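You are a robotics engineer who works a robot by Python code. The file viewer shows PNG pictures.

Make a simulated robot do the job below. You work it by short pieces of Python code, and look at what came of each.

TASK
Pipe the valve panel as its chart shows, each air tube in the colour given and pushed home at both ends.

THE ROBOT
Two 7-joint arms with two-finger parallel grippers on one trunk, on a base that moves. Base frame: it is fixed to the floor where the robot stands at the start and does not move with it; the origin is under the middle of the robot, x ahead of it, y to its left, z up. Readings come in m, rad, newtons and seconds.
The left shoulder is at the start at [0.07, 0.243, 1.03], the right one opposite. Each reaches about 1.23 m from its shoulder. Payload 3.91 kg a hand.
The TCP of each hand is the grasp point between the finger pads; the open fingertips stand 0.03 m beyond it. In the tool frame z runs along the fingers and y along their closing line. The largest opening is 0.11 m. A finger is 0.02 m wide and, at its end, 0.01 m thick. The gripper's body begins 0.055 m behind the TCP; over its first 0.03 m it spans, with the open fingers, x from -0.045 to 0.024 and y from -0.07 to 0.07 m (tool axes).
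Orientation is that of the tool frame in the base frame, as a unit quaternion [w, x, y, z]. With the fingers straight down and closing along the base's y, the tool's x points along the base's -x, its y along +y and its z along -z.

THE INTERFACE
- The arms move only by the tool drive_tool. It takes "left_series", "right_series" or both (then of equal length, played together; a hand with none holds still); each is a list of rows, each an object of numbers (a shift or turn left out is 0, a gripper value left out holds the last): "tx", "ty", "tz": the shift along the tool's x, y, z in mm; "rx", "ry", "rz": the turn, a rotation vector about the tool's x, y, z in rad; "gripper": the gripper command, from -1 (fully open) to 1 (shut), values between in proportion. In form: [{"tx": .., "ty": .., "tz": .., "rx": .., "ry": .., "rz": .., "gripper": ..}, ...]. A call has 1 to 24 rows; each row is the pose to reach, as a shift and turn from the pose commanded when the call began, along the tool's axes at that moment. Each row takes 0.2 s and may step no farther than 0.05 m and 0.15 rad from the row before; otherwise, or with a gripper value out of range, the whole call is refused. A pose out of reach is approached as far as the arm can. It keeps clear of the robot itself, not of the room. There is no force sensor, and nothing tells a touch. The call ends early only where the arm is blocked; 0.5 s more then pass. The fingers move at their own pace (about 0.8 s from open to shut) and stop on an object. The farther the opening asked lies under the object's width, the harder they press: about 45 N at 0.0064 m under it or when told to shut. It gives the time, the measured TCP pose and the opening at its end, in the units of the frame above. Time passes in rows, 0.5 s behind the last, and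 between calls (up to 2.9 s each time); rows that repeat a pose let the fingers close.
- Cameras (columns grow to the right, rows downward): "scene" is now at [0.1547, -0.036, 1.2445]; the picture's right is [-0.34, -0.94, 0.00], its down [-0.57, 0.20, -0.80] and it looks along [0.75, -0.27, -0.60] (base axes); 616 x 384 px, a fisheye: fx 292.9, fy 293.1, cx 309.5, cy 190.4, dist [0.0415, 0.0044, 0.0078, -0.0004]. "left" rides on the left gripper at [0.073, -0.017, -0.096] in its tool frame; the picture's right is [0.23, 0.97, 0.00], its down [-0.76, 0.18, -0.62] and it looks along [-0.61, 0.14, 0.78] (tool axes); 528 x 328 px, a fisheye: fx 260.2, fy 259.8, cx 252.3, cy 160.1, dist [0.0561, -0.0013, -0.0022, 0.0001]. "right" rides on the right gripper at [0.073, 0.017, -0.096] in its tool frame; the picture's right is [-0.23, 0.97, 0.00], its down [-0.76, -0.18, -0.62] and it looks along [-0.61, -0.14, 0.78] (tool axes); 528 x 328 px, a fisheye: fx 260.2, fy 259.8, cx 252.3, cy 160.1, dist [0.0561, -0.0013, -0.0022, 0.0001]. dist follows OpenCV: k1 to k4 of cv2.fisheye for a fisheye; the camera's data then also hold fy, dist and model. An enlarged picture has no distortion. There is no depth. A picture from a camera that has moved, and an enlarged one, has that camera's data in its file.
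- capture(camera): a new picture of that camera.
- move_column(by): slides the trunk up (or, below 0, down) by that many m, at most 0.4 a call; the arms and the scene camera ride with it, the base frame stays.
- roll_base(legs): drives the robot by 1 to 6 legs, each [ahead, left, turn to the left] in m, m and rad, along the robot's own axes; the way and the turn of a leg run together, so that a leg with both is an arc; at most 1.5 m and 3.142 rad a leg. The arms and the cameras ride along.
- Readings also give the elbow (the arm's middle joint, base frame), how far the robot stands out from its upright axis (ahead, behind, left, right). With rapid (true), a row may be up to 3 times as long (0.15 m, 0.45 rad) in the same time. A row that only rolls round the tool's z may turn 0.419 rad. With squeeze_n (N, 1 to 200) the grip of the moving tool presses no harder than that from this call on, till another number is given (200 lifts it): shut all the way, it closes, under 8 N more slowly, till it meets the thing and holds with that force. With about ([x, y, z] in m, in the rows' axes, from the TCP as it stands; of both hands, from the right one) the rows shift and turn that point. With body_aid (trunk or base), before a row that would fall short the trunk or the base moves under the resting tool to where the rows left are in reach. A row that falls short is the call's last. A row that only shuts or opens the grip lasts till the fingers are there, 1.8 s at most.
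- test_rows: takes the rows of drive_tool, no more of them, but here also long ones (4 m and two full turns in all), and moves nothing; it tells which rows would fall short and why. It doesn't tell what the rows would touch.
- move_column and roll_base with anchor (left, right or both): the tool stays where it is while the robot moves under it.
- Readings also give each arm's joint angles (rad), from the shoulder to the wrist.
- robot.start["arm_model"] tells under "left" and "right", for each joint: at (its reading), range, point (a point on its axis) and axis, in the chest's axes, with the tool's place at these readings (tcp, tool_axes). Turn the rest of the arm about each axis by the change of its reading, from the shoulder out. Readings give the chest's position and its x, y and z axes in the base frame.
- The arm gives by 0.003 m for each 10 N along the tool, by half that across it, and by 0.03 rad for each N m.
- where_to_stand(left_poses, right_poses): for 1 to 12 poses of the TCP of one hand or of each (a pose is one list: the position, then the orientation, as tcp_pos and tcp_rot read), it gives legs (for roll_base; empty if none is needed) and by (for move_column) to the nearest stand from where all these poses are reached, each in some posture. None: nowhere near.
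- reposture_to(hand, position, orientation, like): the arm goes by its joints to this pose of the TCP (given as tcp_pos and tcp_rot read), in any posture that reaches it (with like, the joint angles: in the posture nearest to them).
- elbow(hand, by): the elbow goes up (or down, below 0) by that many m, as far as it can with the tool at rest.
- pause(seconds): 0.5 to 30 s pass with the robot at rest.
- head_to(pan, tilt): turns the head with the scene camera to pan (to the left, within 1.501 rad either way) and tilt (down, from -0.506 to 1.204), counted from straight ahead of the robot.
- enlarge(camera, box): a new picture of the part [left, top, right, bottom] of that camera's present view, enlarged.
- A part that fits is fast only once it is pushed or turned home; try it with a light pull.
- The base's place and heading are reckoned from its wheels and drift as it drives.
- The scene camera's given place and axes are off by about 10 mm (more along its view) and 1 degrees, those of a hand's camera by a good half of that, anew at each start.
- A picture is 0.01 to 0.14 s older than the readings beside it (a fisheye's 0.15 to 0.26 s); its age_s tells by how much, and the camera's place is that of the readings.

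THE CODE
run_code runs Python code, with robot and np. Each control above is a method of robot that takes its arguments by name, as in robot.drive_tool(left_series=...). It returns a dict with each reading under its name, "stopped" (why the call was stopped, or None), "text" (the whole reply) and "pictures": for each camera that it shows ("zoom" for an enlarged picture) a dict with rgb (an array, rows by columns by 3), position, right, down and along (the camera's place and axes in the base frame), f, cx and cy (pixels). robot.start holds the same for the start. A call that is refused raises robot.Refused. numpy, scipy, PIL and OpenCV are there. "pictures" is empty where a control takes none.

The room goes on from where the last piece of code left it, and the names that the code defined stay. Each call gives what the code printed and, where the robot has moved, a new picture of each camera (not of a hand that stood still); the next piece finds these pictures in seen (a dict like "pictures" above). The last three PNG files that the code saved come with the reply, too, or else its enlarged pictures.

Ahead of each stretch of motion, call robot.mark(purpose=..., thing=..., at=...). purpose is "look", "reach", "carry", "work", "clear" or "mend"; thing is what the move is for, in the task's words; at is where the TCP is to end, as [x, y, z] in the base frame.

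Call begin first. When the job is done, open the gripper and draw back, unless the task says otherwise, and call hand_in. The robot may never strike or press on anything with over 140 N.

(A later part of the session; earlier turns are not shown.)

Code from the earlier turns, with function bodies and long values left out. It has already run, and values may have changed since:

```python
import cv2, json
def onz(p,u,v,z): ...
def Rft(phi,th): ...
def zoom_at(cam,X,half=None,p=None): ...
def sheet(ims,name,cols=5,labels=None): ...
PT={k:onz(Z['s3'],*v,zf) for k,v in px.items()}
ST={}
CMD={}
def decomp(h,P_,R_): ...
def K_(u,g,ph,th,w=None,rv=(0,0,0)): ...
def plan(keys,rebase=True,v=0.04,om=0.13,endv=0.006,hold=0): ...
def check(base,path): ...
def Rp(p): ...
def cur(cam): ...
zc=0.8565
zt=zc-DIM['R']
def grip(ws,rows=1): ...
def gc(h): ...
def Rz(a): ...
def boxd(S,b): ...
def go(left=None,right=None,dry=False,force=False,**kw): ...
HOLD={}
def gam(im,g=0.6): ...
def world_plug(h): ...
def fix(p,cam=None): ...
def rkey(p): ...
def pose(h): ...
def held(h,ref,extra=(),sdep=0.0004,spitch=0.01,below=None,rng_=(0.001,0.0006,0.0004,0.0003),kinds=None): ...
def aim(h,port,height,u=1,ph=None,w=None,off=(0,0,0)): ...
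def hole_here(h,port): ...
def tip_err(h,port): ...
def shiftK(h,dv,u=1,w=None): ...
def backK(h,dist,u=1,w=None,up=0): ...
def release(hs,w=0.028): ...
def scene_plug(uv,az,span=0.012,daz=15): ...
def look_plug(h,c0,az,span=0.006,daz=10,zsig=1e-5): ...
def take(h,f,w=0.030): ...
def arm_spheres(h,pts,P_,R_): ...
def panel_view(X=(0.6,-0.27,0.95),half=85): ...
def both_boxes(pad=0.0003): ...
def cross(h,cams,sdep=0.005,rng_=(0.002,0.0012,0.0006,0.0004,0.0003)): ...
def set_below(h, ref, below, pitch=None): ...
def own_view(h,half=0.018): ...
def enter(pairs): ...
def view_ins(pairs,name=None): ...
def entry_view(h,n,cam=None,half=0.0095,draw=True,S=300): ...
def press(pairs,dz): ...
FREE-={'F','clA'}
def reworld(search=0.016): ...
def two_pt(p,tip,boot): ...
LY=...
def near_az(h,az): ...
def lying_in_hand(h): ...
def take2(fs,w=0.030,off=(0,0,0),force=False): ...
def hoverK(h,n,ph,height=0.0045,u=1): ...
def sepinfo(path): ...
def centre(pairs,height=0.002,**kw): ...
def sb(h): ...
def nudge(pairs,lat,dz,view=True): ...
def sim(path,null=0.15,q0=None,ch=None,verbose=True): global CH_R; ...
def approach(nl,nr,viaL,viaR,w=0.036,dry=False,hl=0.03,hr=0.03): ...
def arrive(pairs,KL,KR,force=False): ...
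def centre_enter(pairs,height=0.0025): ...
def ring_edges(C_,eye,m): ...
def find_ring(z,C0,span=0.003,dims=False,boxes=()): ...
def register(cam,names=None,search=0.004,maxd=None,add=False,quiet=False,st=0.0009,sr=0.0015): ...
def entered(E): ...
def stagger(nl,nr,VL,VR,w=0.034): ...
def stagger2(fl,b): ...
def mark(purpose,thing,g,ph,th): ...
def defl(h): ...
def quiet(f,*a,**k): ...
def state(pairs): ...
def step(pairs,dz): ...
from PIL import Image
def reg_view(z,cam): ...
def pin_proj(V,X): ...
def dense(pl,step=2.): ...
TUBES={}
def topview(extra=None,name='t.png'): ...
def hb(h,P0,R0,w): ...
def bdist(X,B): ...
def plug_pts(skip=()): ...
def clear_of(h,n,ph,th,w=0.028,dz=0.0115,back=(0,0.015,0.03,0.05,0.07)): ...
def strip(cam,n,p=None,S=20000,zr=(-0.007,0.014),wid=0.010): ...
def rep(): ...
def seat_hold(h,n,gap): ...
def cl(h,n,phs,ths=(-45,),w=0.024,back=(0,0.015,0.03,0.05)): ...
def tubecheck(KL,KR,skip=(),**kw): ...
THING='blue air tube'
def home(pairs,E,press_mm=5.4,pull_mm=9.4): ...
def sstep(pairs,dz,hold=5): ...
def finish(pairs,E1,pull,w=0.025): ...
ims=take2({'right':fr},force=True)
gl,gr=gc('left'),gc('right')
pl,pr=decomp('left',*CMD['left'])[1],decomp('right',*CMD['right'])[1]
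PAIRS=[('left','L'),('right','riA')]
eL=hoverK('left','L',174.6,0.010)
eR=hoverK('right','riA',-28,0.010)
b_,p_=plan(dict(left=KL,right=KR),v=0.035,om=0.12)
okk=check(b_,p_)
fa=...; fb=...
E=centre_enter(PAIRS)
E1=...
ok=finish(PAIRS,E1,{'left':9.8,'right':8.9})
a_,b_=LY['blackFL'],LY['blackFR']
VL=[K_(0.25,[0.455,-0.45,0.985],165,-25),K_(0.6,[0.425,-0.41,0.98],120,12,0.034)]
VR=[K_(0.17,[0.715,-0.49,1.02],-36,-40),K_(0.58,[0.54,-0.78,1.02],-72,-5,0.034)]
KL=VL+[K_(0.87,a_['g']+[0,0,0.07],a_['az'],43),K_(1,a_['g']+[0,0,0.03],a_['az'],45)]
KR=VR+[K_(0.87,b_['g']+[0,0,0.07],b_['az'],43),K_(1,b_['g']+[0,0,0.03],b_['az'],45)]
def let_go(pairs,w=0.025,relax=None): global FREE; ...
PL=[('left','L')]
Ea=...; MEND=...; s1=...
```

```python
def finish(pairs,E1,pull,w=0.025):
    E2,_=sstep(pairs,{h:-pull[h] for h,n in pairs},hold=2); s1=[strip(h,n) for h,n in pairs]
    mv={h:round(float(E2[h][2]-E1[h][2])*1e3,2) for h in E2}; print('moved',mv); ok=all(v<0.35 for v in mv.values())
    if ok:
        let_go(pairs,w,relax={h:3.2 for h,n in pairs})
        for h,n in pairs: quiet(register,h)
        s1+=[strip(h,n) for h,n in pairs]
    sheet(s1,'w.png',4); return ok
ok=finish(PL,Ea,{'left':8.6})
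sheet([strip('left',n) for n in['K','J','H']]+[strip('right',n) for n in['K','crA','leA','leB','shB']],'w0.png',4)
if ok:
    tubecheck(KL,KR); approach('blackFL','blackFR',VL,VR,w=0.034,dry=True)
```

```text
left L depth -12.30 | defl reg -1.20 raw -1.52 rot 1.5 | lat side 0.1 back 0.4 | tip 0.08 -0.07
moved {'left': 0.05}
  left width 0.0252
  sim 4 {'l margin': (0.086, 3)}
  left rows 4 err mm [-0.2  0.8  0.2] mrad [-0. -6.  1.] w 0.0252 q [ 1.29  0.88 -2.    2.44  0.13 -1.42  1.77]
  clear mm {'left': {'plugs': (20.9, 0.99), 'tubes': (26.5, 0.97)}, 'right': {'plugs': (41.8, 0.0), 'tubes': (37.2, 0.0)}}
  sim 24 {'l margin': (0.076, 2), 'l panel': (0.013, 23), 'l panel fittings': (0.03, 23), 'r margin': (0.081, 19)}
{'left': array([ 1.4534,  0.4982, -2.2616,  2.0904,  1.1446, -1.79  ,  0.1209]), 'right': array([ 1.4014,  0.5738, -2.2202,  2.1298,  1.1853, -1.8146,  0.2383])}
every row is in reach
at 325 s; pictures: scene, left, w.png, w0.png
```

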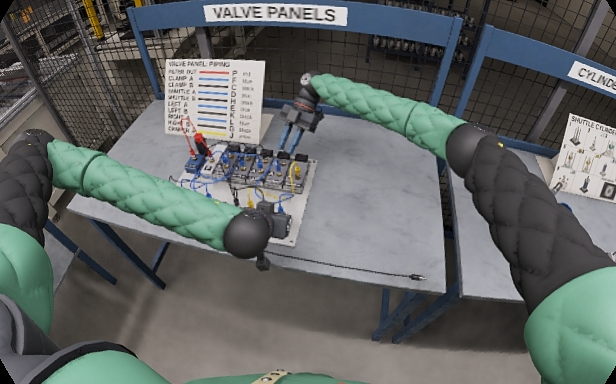

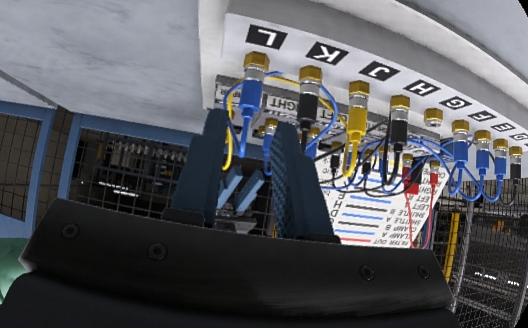

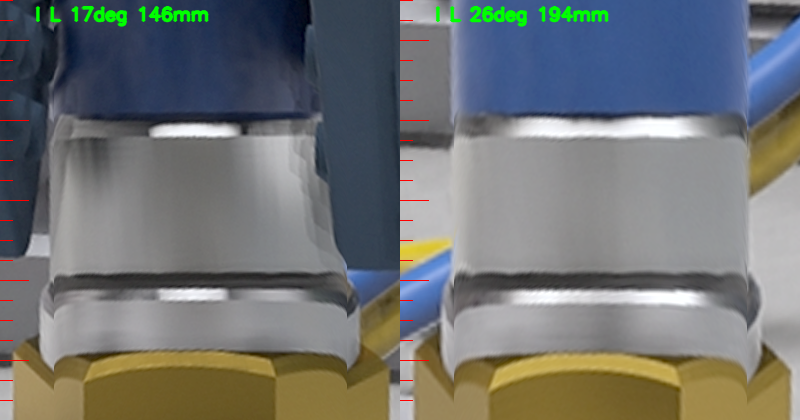

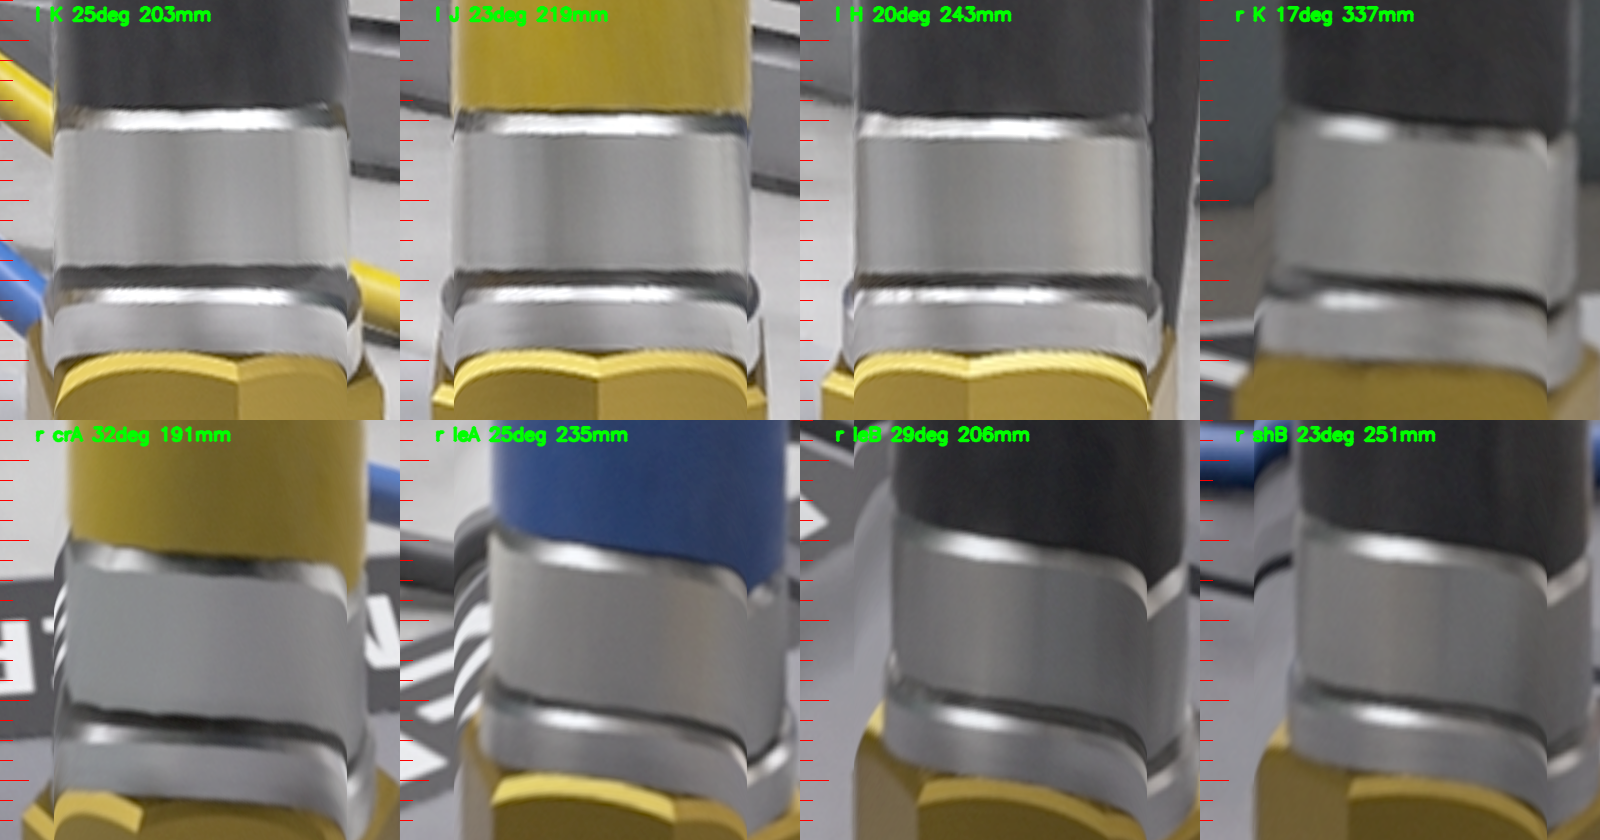

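```python
THING='black air tube'
fs=approach('blackFL','blackFR',VL,VR,w=0.034)
sheet([panel_view((0.62,-0.33,0.94),60)],'w1.png')
```

```text
sim 24 {'l margin': (0.076, 2), 'l panel': (0.013, 23), 'l panel fittings': (0.03, 23), 'r margin': (0.081, 19)}
{'left': array([ 1.4534,  0.4982, -2.2616,  2.0904,  1.1446, -1.79  ,  0.1209]), 'right': array([ 1.4014,  0.5738, -2.2202,  2.1298,  1.1853, -1.8146,  0.2383])}
  sim 24 {'l margin': (0.076, 2), 'r margin': (0.081, 19)}
  left rows 24 err mm [0.1 1.9 1.7] mrad [ 8. 10.  4.] w 0.0333 q [ 1.6   0.44 -2.37  2.15  1.25 -1.7   0.18]
  right rows 24 err mm [-0.4 -1.1 -1.3] mrad [ 7.  4. -0.] w 0.0345 q [ 1.44  0.58 -2.2   2.19  1.23 -1.84  0.26]
right no marks
  left sees plug [ 0.4156 -0.3671  0.8565] 85.0 med 0.77 [78]
  right sees plug [ 0.3706 -0.8555  0.8565] -95.5 med 0.41 [85]
at 331 s; pictures: scene, right, left, w.png, w1.png
```

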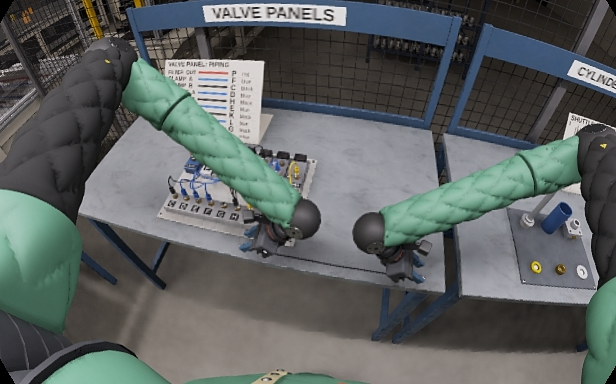

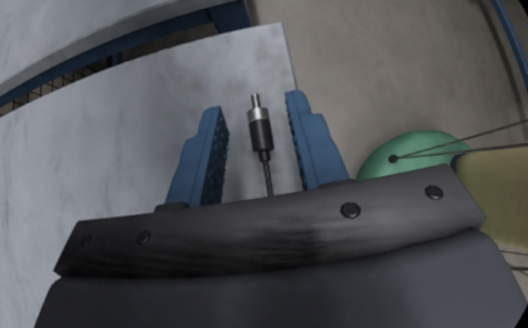

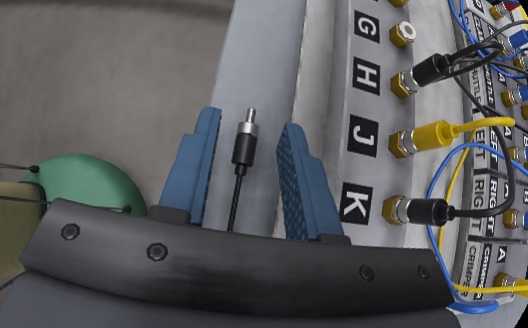

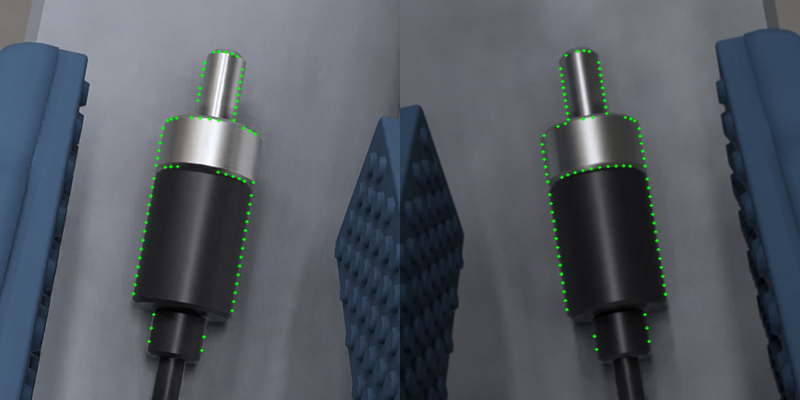

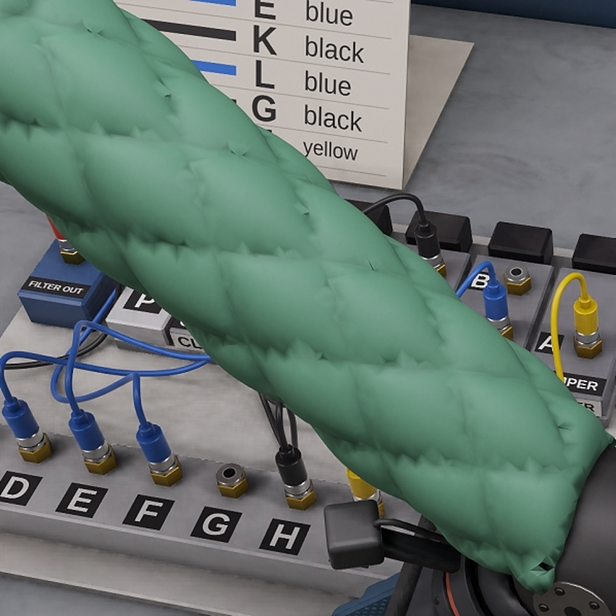

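```python
Vl=fix(cur('left')); print('plate edge',onz(Vl,294,110,zt),onz(Vl,303,30,zt), fs['left']['g'])
edge=onz(Vl,294,110,zt)
assert edge[0]-fs['left']['g'][0]>0.027
ims=take2(fs,w=0.028,force=True); sheet(ims,'w0.png',4)
HOLD['right']=set_below('right',HOLD['right'],-0.7); HOLD['left']=set_below('left',HOLD['left'],0.0)
gl,gr=gc('left'),gc('right'); pl,pr=decomp('left',*CMD['left'])[1],decomp('right',*CMD['right'])[1]
PAIRS=[('left','G'),('right','riB')]
eL=hoverK('left','G',174.6,0.010); eR=hoverK('right','riB',-50,0.010)
KL=[K_(0.12,gl+[-0.001,0,0.035],pl,42),K_(0.42,[0.45,-0.365,1.05],115,10),K_(0.75,[0.525,-0.30,1.07],166,-26),K_(0.9,eL['g']+[0,0,0.04],174,-43),eL]
KR=[K_(0.12,gr+[0.003,0.012,0.035],pr,41),K_(0.42,[0.51,-0.70,1.07],-80,2),K_(0.75,[0.725,-0.47,1.08],-54,-33),K_(0.9,eR['g']+[0.003,-0.004,0.04],-50,-44),eR]
b_,p_=plan(dict(left=KL,right=KR),v=0.035,om=0.12); sepinfo(p_); o_,q_=sim(p_); c_=tubecheck(KL,KR); okk=check(b_,p_); print(okk)
```

```text
plate edge [ 0.4493 -0.3494  0.8492] [ 0.4552 -0.2759  0.8492] [ 0.4146 -0.3781  0.8565]
  sim 5 {'l panel': (0.013, 4), 'l panel fittings': (0.029, 4)}
  left rows 5 err mm [-0.8  1.4  1.6] mrad [ 7. -0. -3.] w 0.0282 q [ 1.57  0.42 -2.4   2.11  1.21 -1.67  0.18]
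  right rows 5 err mm [0.5 0.8 0.3] mrad [-2. -5.  2.] w 0.0283 q [ 1.41  0.56 -2.22  2.14  1.2  -1.82  0.27]
  left lying: along/side/below [-0.71 -0.03 -0.4 ] below by size 3.59 by plane 1.06 med 0.75
  right lying: along/side/below [ 0.62 -0.37 -0.4 ] below by size -0.56 by plane -0.44 med 0.73
Traceback (most recent call last):
  File "code155", line 4, in <module>
    ims=take2(fs,w=0.028,force=True); sheet(ims,'w0.png',4)
  File "code80", line 23, in take2
    sheet([f['ims'][0] for f in fo.values()],'w.png'); raise RuntimeError('plug not well placed')
                                                       ^^^^^^^^^^^^^^^^^^^^^^^^^^^^^^^^^^^^^^^^^^
RuntimeError: plug not well placed
at 332 s; pictures: scene, right, left, w.png
```

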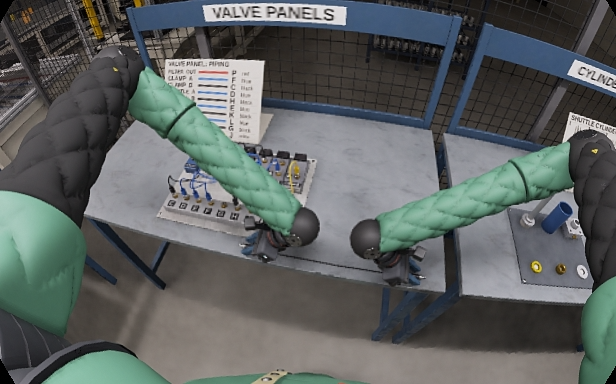

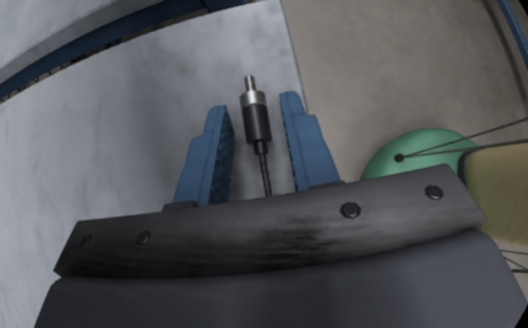

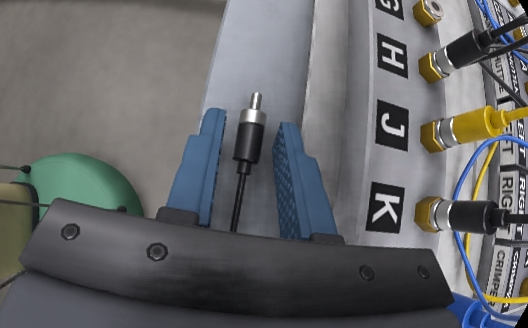

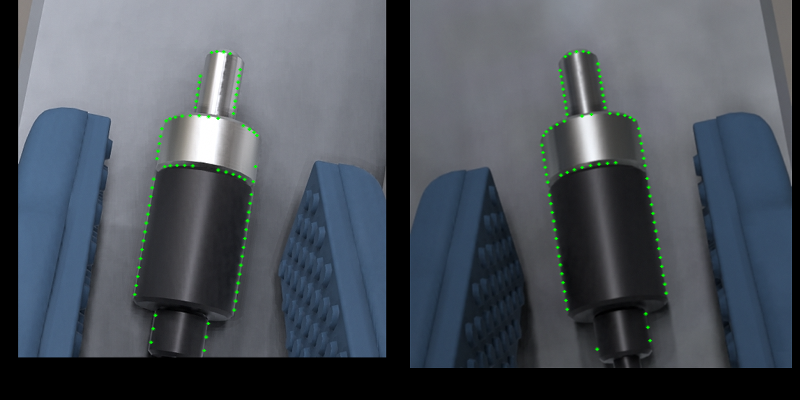

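```python
fo={h:quiet(lying_in_hand,h) for h in fs}
grip({h:0.0 for h in fs}); ims=[]
for h in fs:
    assert 0.012<ST[h+'_gripper_width']<0.0155
    HOLD[h]=held(h,fo[h],sdep=0.0001); ims+=HOLD[h]['ims']
quiet(register,'left'); c,d=world_plug('left'); print('left plug z by hand',c[2]-zc)
fa0,i1=cross('left',['scene']); ims+=i1
sheet(ims,'w0.png',4)
HOLD['right']=set_below('right',HOLD['right'],-0.7); HOLD['left']=set_below('left',HOLD['left'],0.2)
gl,gr=gc('left'),gc('right'); pl,pr=decomp('left',*CMD['left'])[1],decomp('right',*CMD['right'])[1]
PAIRS=[('left','G'),('right','riB')]
eL=hoverK('left','G',174.6,0.010); eR=hoverK('right','riB',-50,0.010)
KL=[K_(0.12,gl+[-0.001,0,0.035],pl,42),K_(0.42,[0.45,-0.365,1.05],115,10),K_(0.75,[0.525,-0.30,1.07],166,-26),K_(0.9,eL['g']+[0,0,0.04],174,-43),eL]
KR=[K_(0.12,gr+[0.003,0.012,0.035],pr,41),K_(0.42,[0.51,-0.70,1.07],-80,2),K_(0.75,[0.725,-0.47,1.08],-54,-33),K_(0.9,eR['g']+[0.003,-0.004,0.04],-50,-44),eR]
b_,p_=plan(dict(left=KL,right=KR),v=0.035,om=0.12); sepinfo(p_); o_,q_=sim(p_); c_=tubecheck(KL,KR); okk=check(b_,p_); print(okk)
```

```text
left width 0.0136
  right width 0.0136
left held: c [ 7.89 -0.36 37.33] below -0.40 pitch 44.6 yaw 0.0 med 0.52 [50]
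right held: c [ 8.52  0.11 37.95] below -0.40 pitch 45.0 yaw -0.0 med 0.78 [49]
left plug z by hand 0.0006122003021451494
left held: c [ 5.7   0.4  42.59] below 4.87 pitch 44.5 yaw -0.0 med 0.68 [54, 24]
  sep [0.47 0.43 0.39 0.34 0.3  0.28 0.27 0.24 0.23]
  sim 26 {'l panel': (0.026, 0)}
  clear mm {'left': {'plugs': (20.0, 0.0), 'tubes': (18.2, 0.99)}, 'right': {'plugs': (22.3, 0.99), 'tubes': (27.9, 0.99)}}
(True, 'every row is in reach')
at 333 s; pictures: scene, right, left, w0.png
```

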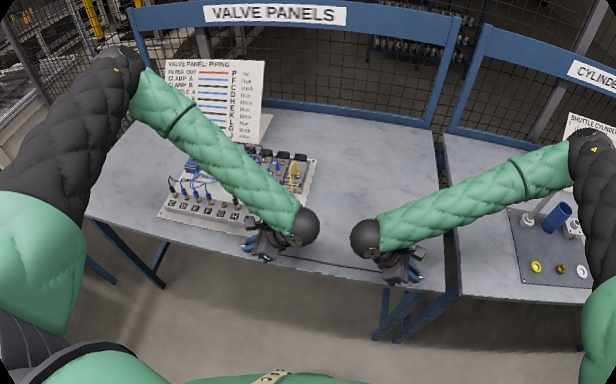

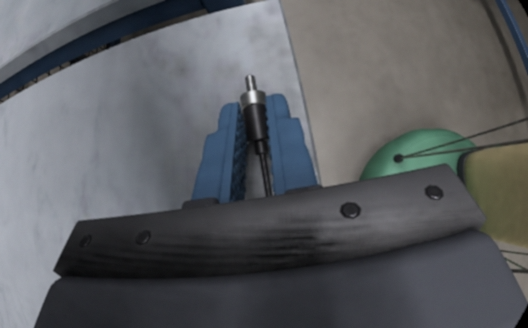

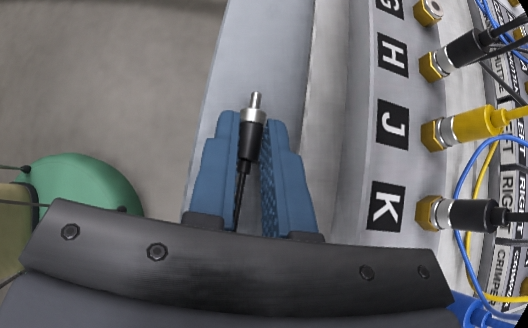

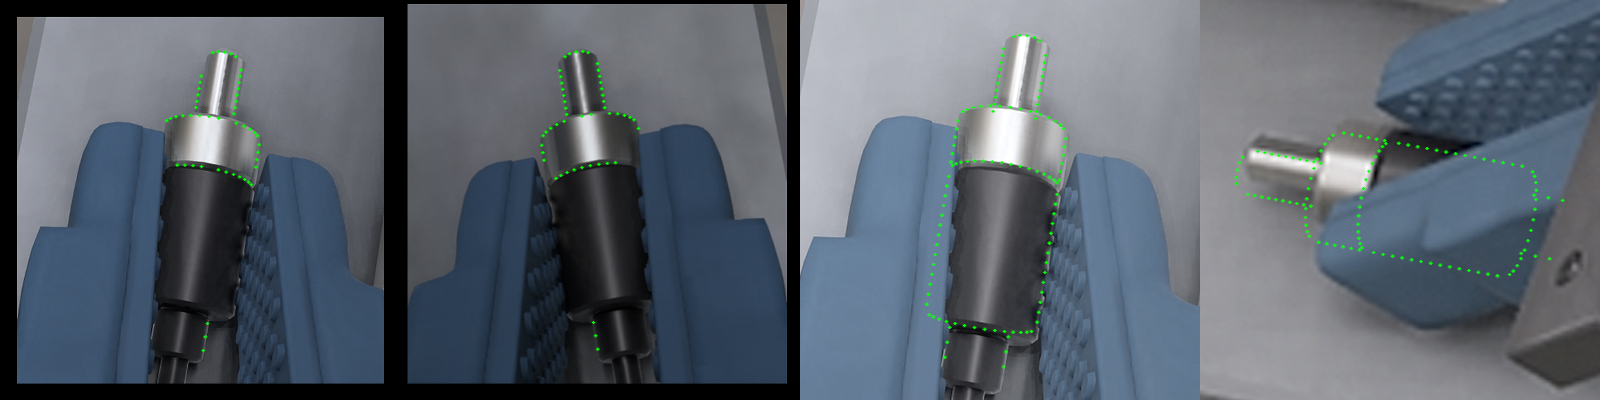

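```python
arrive(PAIRS,KL,KR,force=True)
fa,i1=cross('left',['right']); fb,i2=cross('right',['left','scene'])
sheet(i1+i2,'w.png',5); sheet([panel_view((0.62,-0.35,0.95),60)],'w1.png')
```

```text
sep [0.47 0.43 0.39 0.34 0.3  0.28 0.27 0.24 0.23]
  sim 28 {'l panel': (0.025, 0)}
  left rows 28 err mm [-0.1 -0.  -0. ] mrad [-12.  -9.  -4.] w 0.0136 q [ 1.32  1.24 -2.    2.33  0.11 -0.98  1.6 ]
  right rows 28 err mm [ 1.  -1.9  2.5] mrad [ 2. -6. -0.] w 0.0136 q [ 1.2   0.21 -1.48  1.14  2.02 -1.3  -1.52]
 reg scene ['riB'] [-0.   0.1 -0.   0.1  0.1  0.1] sd [0.83 0.77 0.83] res 0.0
 reg left ['G', 'H', 'F', 'J', 'E', 'K', 'D', 'C'] [-0.4  0.7 -0.9 -0.8  0.3 -0.5] sd [0.16 0.18 0.26] res 0.5
 reg right ['riB', 'crA', 'riA', 'leB', 'shB'] [-1.5  2.1 -1.8 -0.5 -0.1  1. ] sd [0.33 0.23 0.3 ] res 0.9
  left G tip-hole: side -0.11 back 0.18 up 9.28
  right riB tip-hole: side 0.09 back -0.35 up 10.61
left held: c [ 8.02  0.02 38.21] below 0.13 pitch 44.8 yaw 0.0 med 0.66 [44, 48]
right held: c [ 8.98  0.03 38.01] below -0.68 pitch 45.0 yaw 0.0 med 0.75 [53, 40, 46]
at 341 s; pictures: scene, right, left, w.png, w1.png
```

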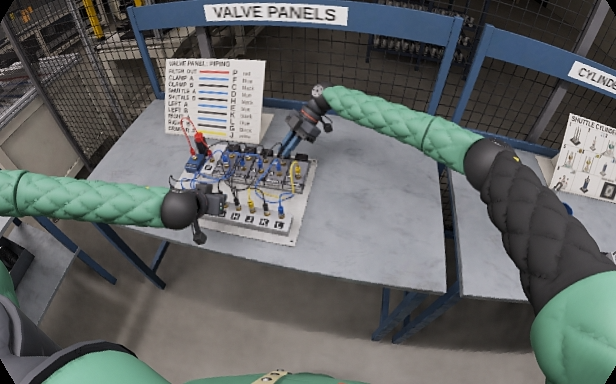

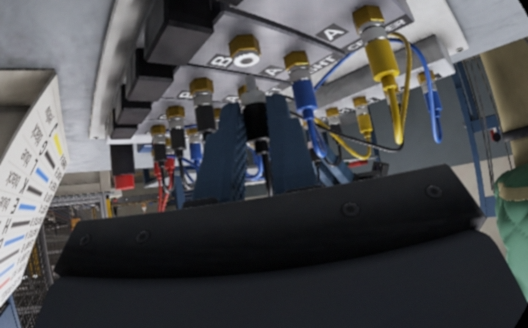

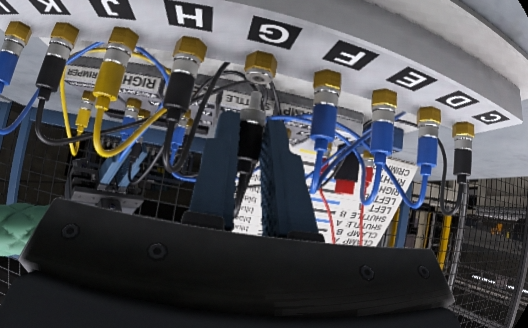

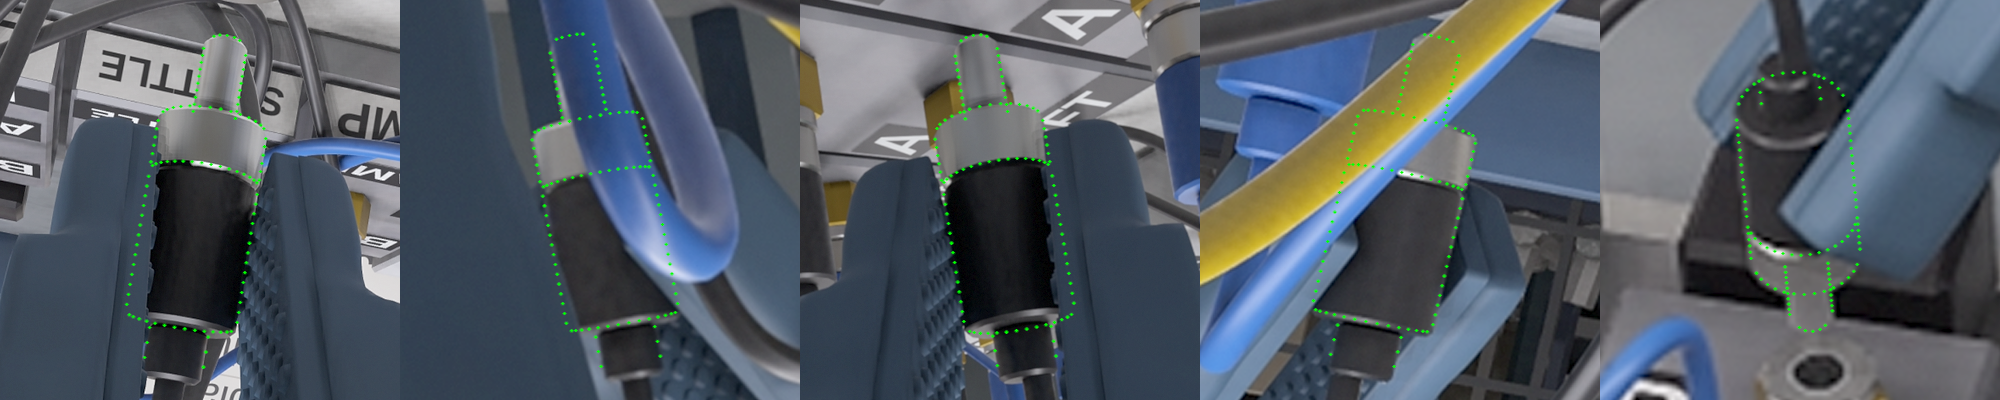

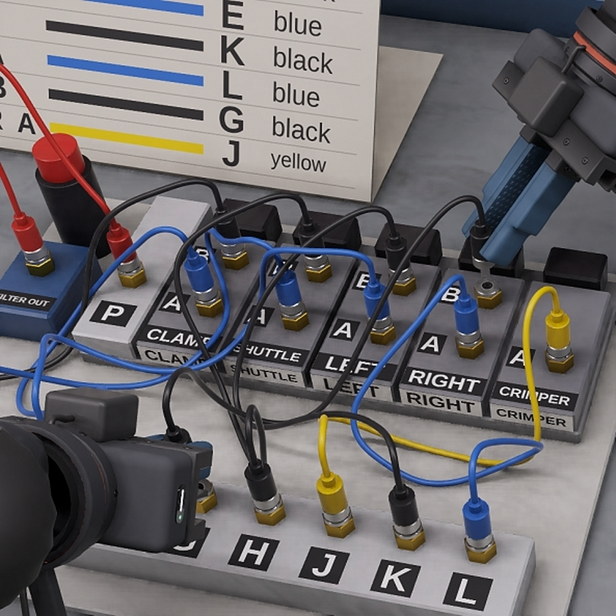

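```python
HOLD['left']=set_below('left',fa,0.15); HOLD['right']=set_below('right',fb,-0.7)
E=centre_enter(PAIRS)
if entered(E):
    sheet([entry_view(h,n,S=200) for h,n in PAIRS],'w0.png'); state(PAIRS)
    E1,i1=step(PAIRS,{h:12.0+E[h][2]*1e3+5.6 for h,n in PAIRS}); sheet([strip(h,n) for h,n in PAIRS],'w.png')
```

```text
sim 5 {}
  left rows 5 err mm [ 0.7  0.9 -0.3] mrad [-0.  1.  1.] w 0.0136 q [ 1.31  1.23 -2.    2.32  0.12 -0.99  1.59]
  right rows 5 err mm [ 1.3 -1.3  0.9] mrad [ 2.  6. -2.] w 0.0136 q [ 1.19  0.2  -1.47  1.12  2.02 -1.31 -1.53]
  left G tip-hole: side 0.60 back -0.01 up 3.36
  right riB tip-hole: side 0.26 back -0.19 up 3.94
  sim 6 {}
  left rows 6 err mm [0.4 1.1 1.6] mrad [-1. -2. -3.] w 0.0136 q [ 1.32  1.22 -2.03  2.31  0.1  -0.98  1.61]
  right rows 6 err mm [ 0.  -1.4  2.3] mrad [ 6.  5. -2.] w 0.0136 q [ 1.18  0.2  -1.47  1.1   2.02 -1.31 -1.54]
  left G tip-hole: side 0.12 back -0.49 up -4.10
  right riB tip-hole: side -0.04 back 0.07 up -3.42
  left G depth -4.10 | defl reg 1.70 raw 1.57 rot -2.4 | lat side 0.6 back -0.4 | tip 0.12 -0.48
  right riB depth -3.42 | defl reg 2.86 raw 2.30 rot -8.2 | lat side 0.1 back 0.3 | tip -0.05 0.07
  left G depth -12.30 | defl reg 6.81 raw 7.67 rot -11.3 | lat side 0.4 back -0.1 | tip 0.06 -0.60
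  right riB depth -12.17 | defl reg 8.14 raw 7.82 rot -15.1 | lat side 0.0 back 0.6 | tip -0.14 0.04
at 345 s; pictures: scene, right, left, w0.png, w.png
```

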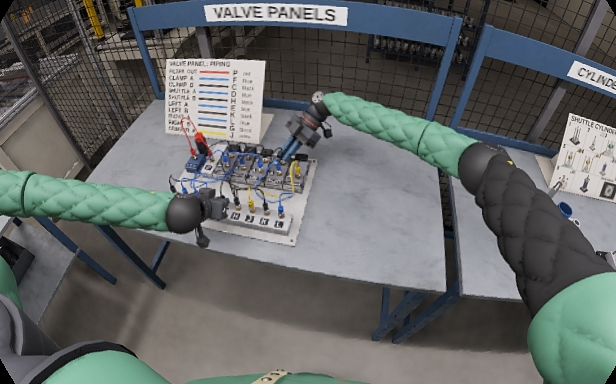

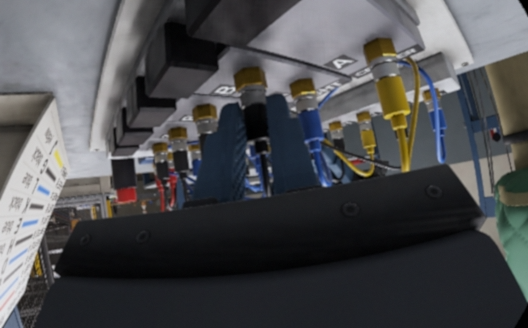

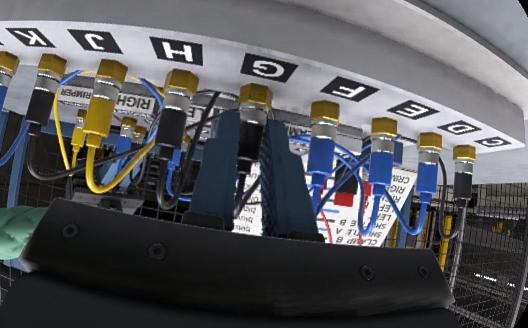

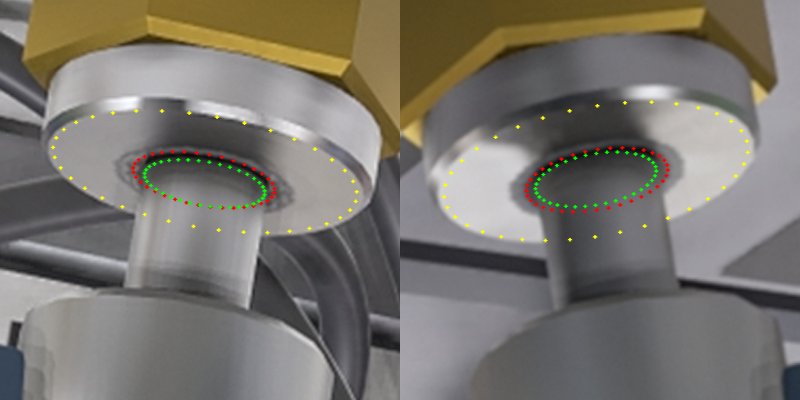

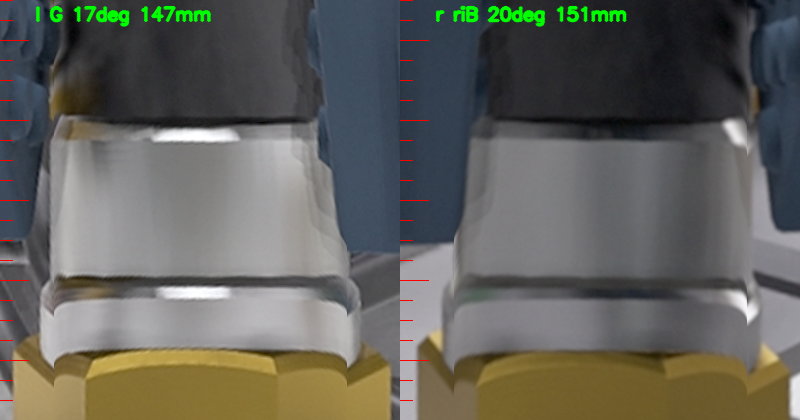

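```python
ok=finish(PAIRS,E1,{'left':9.5,'right':9.4})
if ok:
    sheet([strip('left',n,S=14000) for n in['C','D','E','F','G','H','J','K','L','FO','P','clA','shA','leA','crA']],'w0.png',5)
    sheet([strip('right',n,S=14000) for n in['riB','leB','shB','clB','crA','riA','leA','shA','clA','P']],'w1.png',5)
```

```text
left G depth -12.33 | defl reg -2.24 raw -2.09 rot 11.2 | lat side 0.7 back -1.0 | tip 0.12 -0.46
  right riB depth -12.16 | defl reg -0.90 raw -1.28 rot 2.3 | lat side 0.1 back -0.1 | tip -0.08 0.11
moved {'left': -0.04, 'right': 0.01}
  left width 0.0252
  right width 0.0252
  sim 4 {'l margin': (0.113, 3)}
  left rows 4 err mm [1.7 0.2 3.1] mrad [ 7. -1. -1.] w 0.0252 q [ 1.35  1.29 -2.02  2.42  0.13 -1.03  1.56]
  right rows 4 err mm [ 0.  -1.6  0.1] mrad [ 3.  5. -0.] w 0.0252 q [ 1.22  0.23 -1.46  1.1   2.05 -1.36 -1.55]
at 350 s; pictures: scene, right, left, w.png, w0.png, w1.png
```

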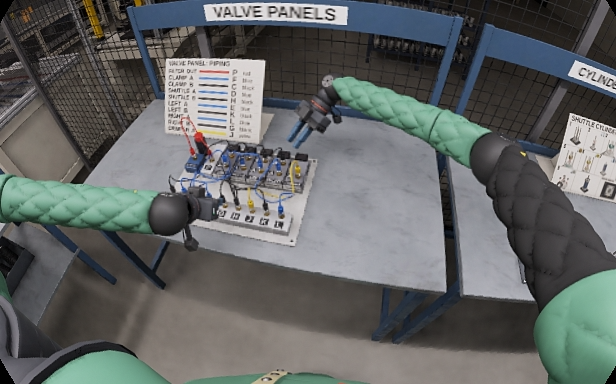

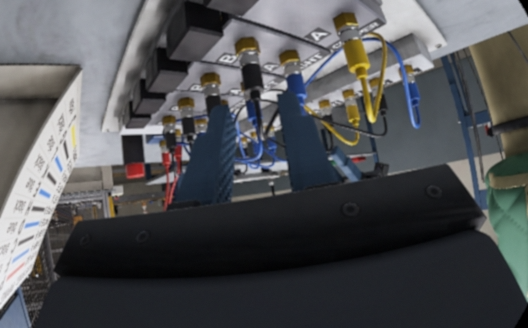

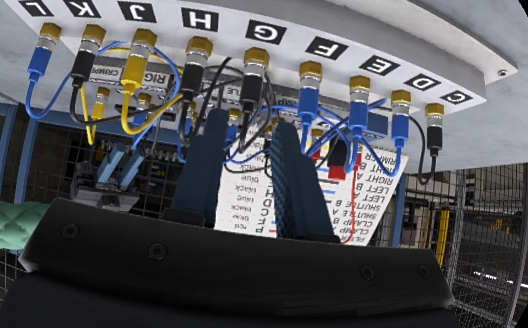

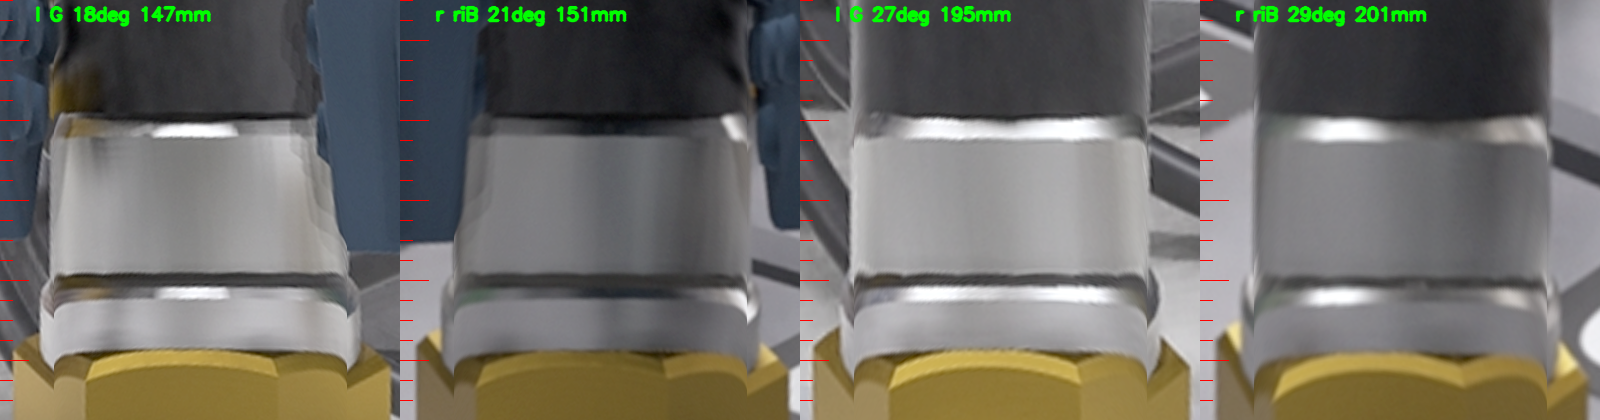

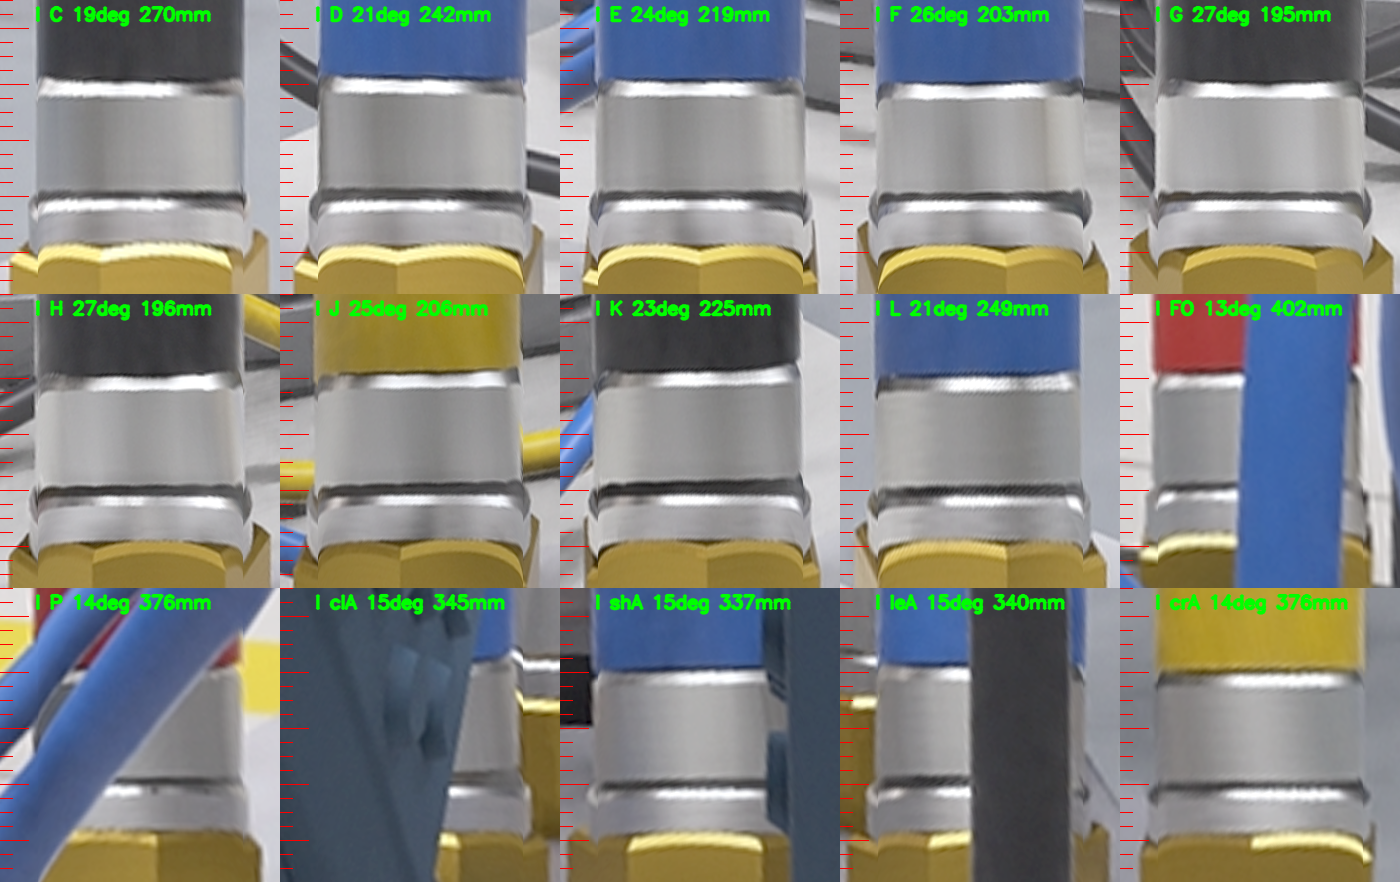

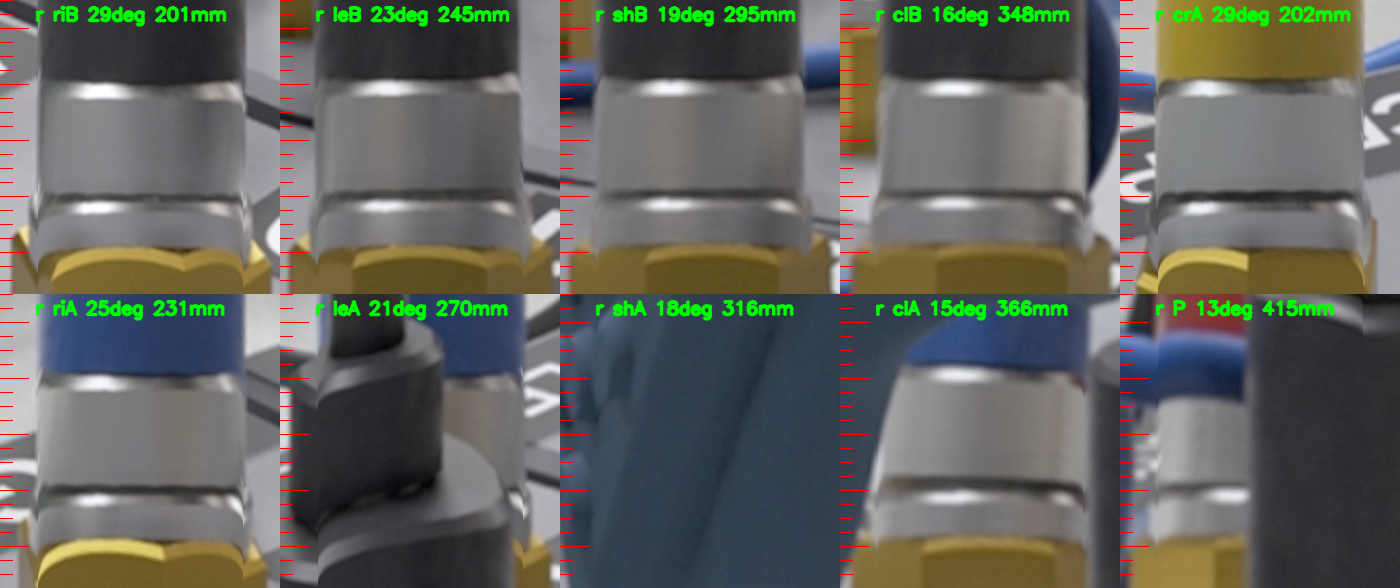

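```python
TUBES['riB']=dense([PT['riB']+[0,0,0.036],PT['riB']+[-0.002,0.003,0.057],PT['riB']+[-0.02,0.028,0.061],[0.66,-0.37,0.94],[0.62,-0.345,0.89],[0.58,-0.31,0.88],[0.555,-0.295,0.93],PT['G']+[0.015,0,0.058],PT['G']+[0,0,0.04]],0.004)
for th in(-25,-20,-15):
    print(th,[(ph,)+tuple(float(x) for x in clear_of('right','clA',ph,th,0.024,0.014)) for ph in(-75,-70,-65,-60,-55,-50,-45)])
zS=zoom_at('scene',PT['clA']+[0,0,0.03],half=28,p=cur('scene')); VS=fix(zS,'scene'); im=gam(zS['rgb'],0.7).copy()
for n,T in TUBES.items():
    for uv in pin_proj(VS,T)[::2]:
        if (0<=uv).all() and (uv<616).all(): cv2.circle(im,(int(uv[0]),int(uv[1])),1,(0,255,0),-1)
Image.fromarray(im).resize((1000,1000),Image.LANCZOS).save('w.png')
ph_,th_=-60,-20; gA=PT['clA']+[0,0,0.014]; zA_=Rft(ph_,th_)[:,2]
KR=[K_(0.3,[0.745,-0.44,1.01],-53,-38,0.024),K_(0.72,gA-0.115*zA_+[0.003,-0.015,0],ph_,-22),K_(1,gA-0.07*zA_,ph_,th_)]
gK=PT['K']+[0,0,0.0105]; zK_=Rft(174.6,-45)[:,2]
KL=[K_(0.8,gK-0.05*zK_+[0,0.004,0.003],174.6,-45),K_(1,gK-0.04*zK_,174.6,-45)]
tubecheck(KL,KR); b_,p_=plan(dict(left=KL,right=KR)); _,pe=plan(dict(left=[K_(1,gK,174.6,-45)],right=[K_(1,gA,ph_,th_)])); full={h:p_[h]+pe[h][-1:] for h in p_}; print(sim(full)); print(check(b_,full))
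```

```text
-25 [(-75, 10.3, -2.0), (-70, 8.8, -0.7), (-65, 8.0, -0.7), (-60, 7.8, 0.9), (-55, 7.3, 1.4), (-50, 7.7, 0.0), (-45, 9.3, -1.5)]
-20 [(-75, 10.9, -0.4), (-70, 9.9, 0.2), (-65, 9.2, 0.6), (-60, 9.3, 2.3), (-55, 9.6, 4.0), (-50, 10.7, 2.1), (-45, 12.5, 0.5)]
-15 [(-75, 11.3, 1.1), (-70, 10.4, 0.8), (-65, 10.3, 1.9), (-60, 10.8, 3.7), (-55, 12.0, 4.5), (-50, 13.6, 2.9), (-45, 15.6, 1.8)]
  clear mm {'left': {'plugs': (23.3, 0.97), 'tubes': (24.4, 0.97)}, 'right': {'plugs': (37.8, 0.0), 'tubes': (17.3, 0.97)}}
  sim 11 {'l margin': (0.085, 3)}
({'l margin': (0.085, 3)}, {'left': array([ 0.9109,  0.9849, -1.5905,  2.3091,  0.1163, -1.2675,  1.4885]), 'right': array([ 1.2346, -0.1152, -1.5531,  1.0094,  1.5597, -1.2461, -1.0299])})
(True, 'every row is in reach')
at 350 s; pictures: scene, w.png
```

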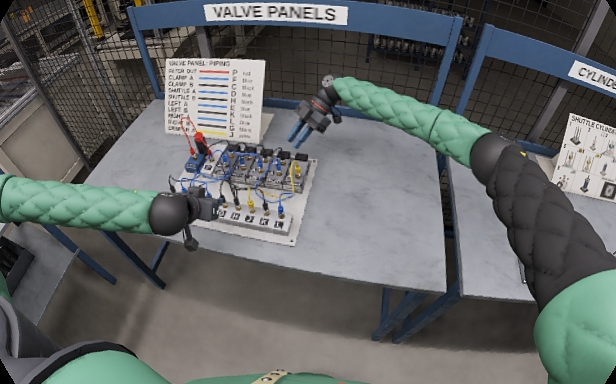

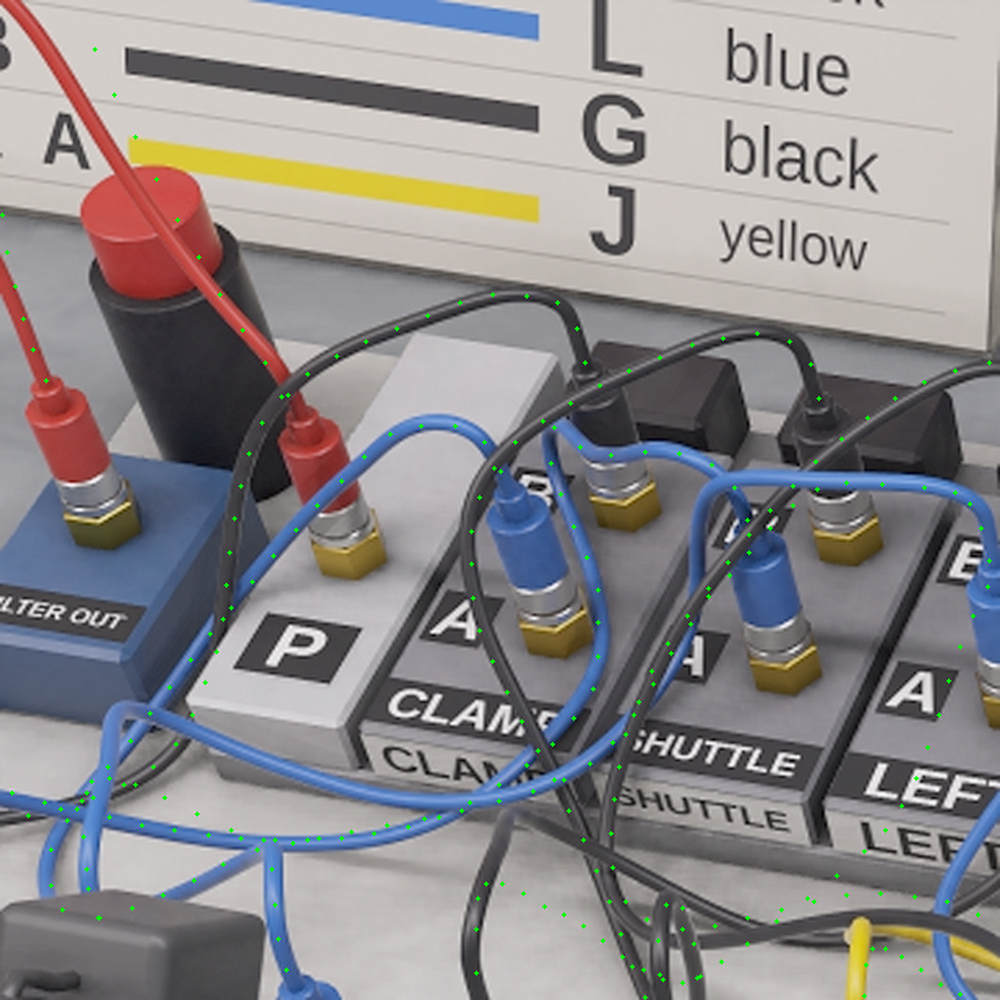

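```python
ph_,th_=-56,-18; gA=PT['clA']+[0,0,0.015]; zA_=Rft(ph_,th_)[:,2]
KR=[K_(0.3,[0.745,-0.44,1.01],-52,-38,0.024),K_(0.72,gA-0.11*zA_+[0.003,-0.015,0],ph_,-21),K_(1,gA-0.065*zA_,ph_,th_)]
THING='air tube plugs in CLAMP A and K'
MEND='mend'
try:
    mark('reach',THING,gA,ph_,th_); go(left=KL,right=KR,endv=0.003,hold=1)
finally: MEND=None
for h in('left','right'): register(h)
def finger_overlay(h,n,g,ph,th,w,half=70):
    p0=cur(h); z=zoom_at(h,PT[n]+[0,0,0.02],half=half,p=p0); V=dict(fix(p0,h)); V.update(f=z['f'],cx=z['cx'],cy=z['cy']); im=gam(z['rgb'],0.7).copy(); R_=Rft(ph,th)
    for sg in(1,-1):
        q=np.array([g+R_@[x,sg*y,0] for x,y in[(-.01,w/2),(.01,w/2),(.01,w/2+.01),(-.01,w/2+.01)]]); cv2.polylines(im,[pin_proj(V,q).round().astype(np.int32)],True,(0,255,0),1,cv2.LINE_AA)
    for k_,T in TUBES.items():
        for uv in pin_proj(V,T)[::2]:
            if (0<=uv).all() and (uv<528).all(): cv2.circle(im,(int(uv[0]),int(uv[1])),1,(255,0,255),-1)
    return im
sheet([finger_overlay('right','clA',gA,ph_,th_,0.024),finger_overlay('left','K',gK,174.6,-45,0.025)],'w.png')
sheet([strip('left',n,S=14000) for n in['K','clA','shA','leA','P']]+[strip('right',n,S=14000) for n in['clA','shA','P','FO']],'w0.png',5)
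```

```text
sim 12 {'l margin': (0.085, 3)}
  left rows 12 err mm [-0.3  0.8  1.3] mrad [-2. -1.  3.] w 0.0252 q [ 1.27  0.98 -1.98  2.42  0.12 -1.32  1.72]
  right rows 12 err mm [2.  0.3 0.2] mrad [-4. -4. -2.] w 0.0244 q [ 1.42 -0.08 -1.7   1.1   1.74 -1.23 -1.04]
 reg left ['K', 'L', 'J', 'H', 'G', 'F'] [-0.1 -0.5 -0.5 -0.7  0.2  0.2] sd [0.29 0.31 0.33] res 0.4
 reg right ['clB', 'clA', 'P'] [-1.6  0.3 -1.4 -0.4  0.3  0.3] sd [0.41 0.48 0.69] res 0.4
at 353 s; pictures: scene, right, left, w.png, w0.png
```

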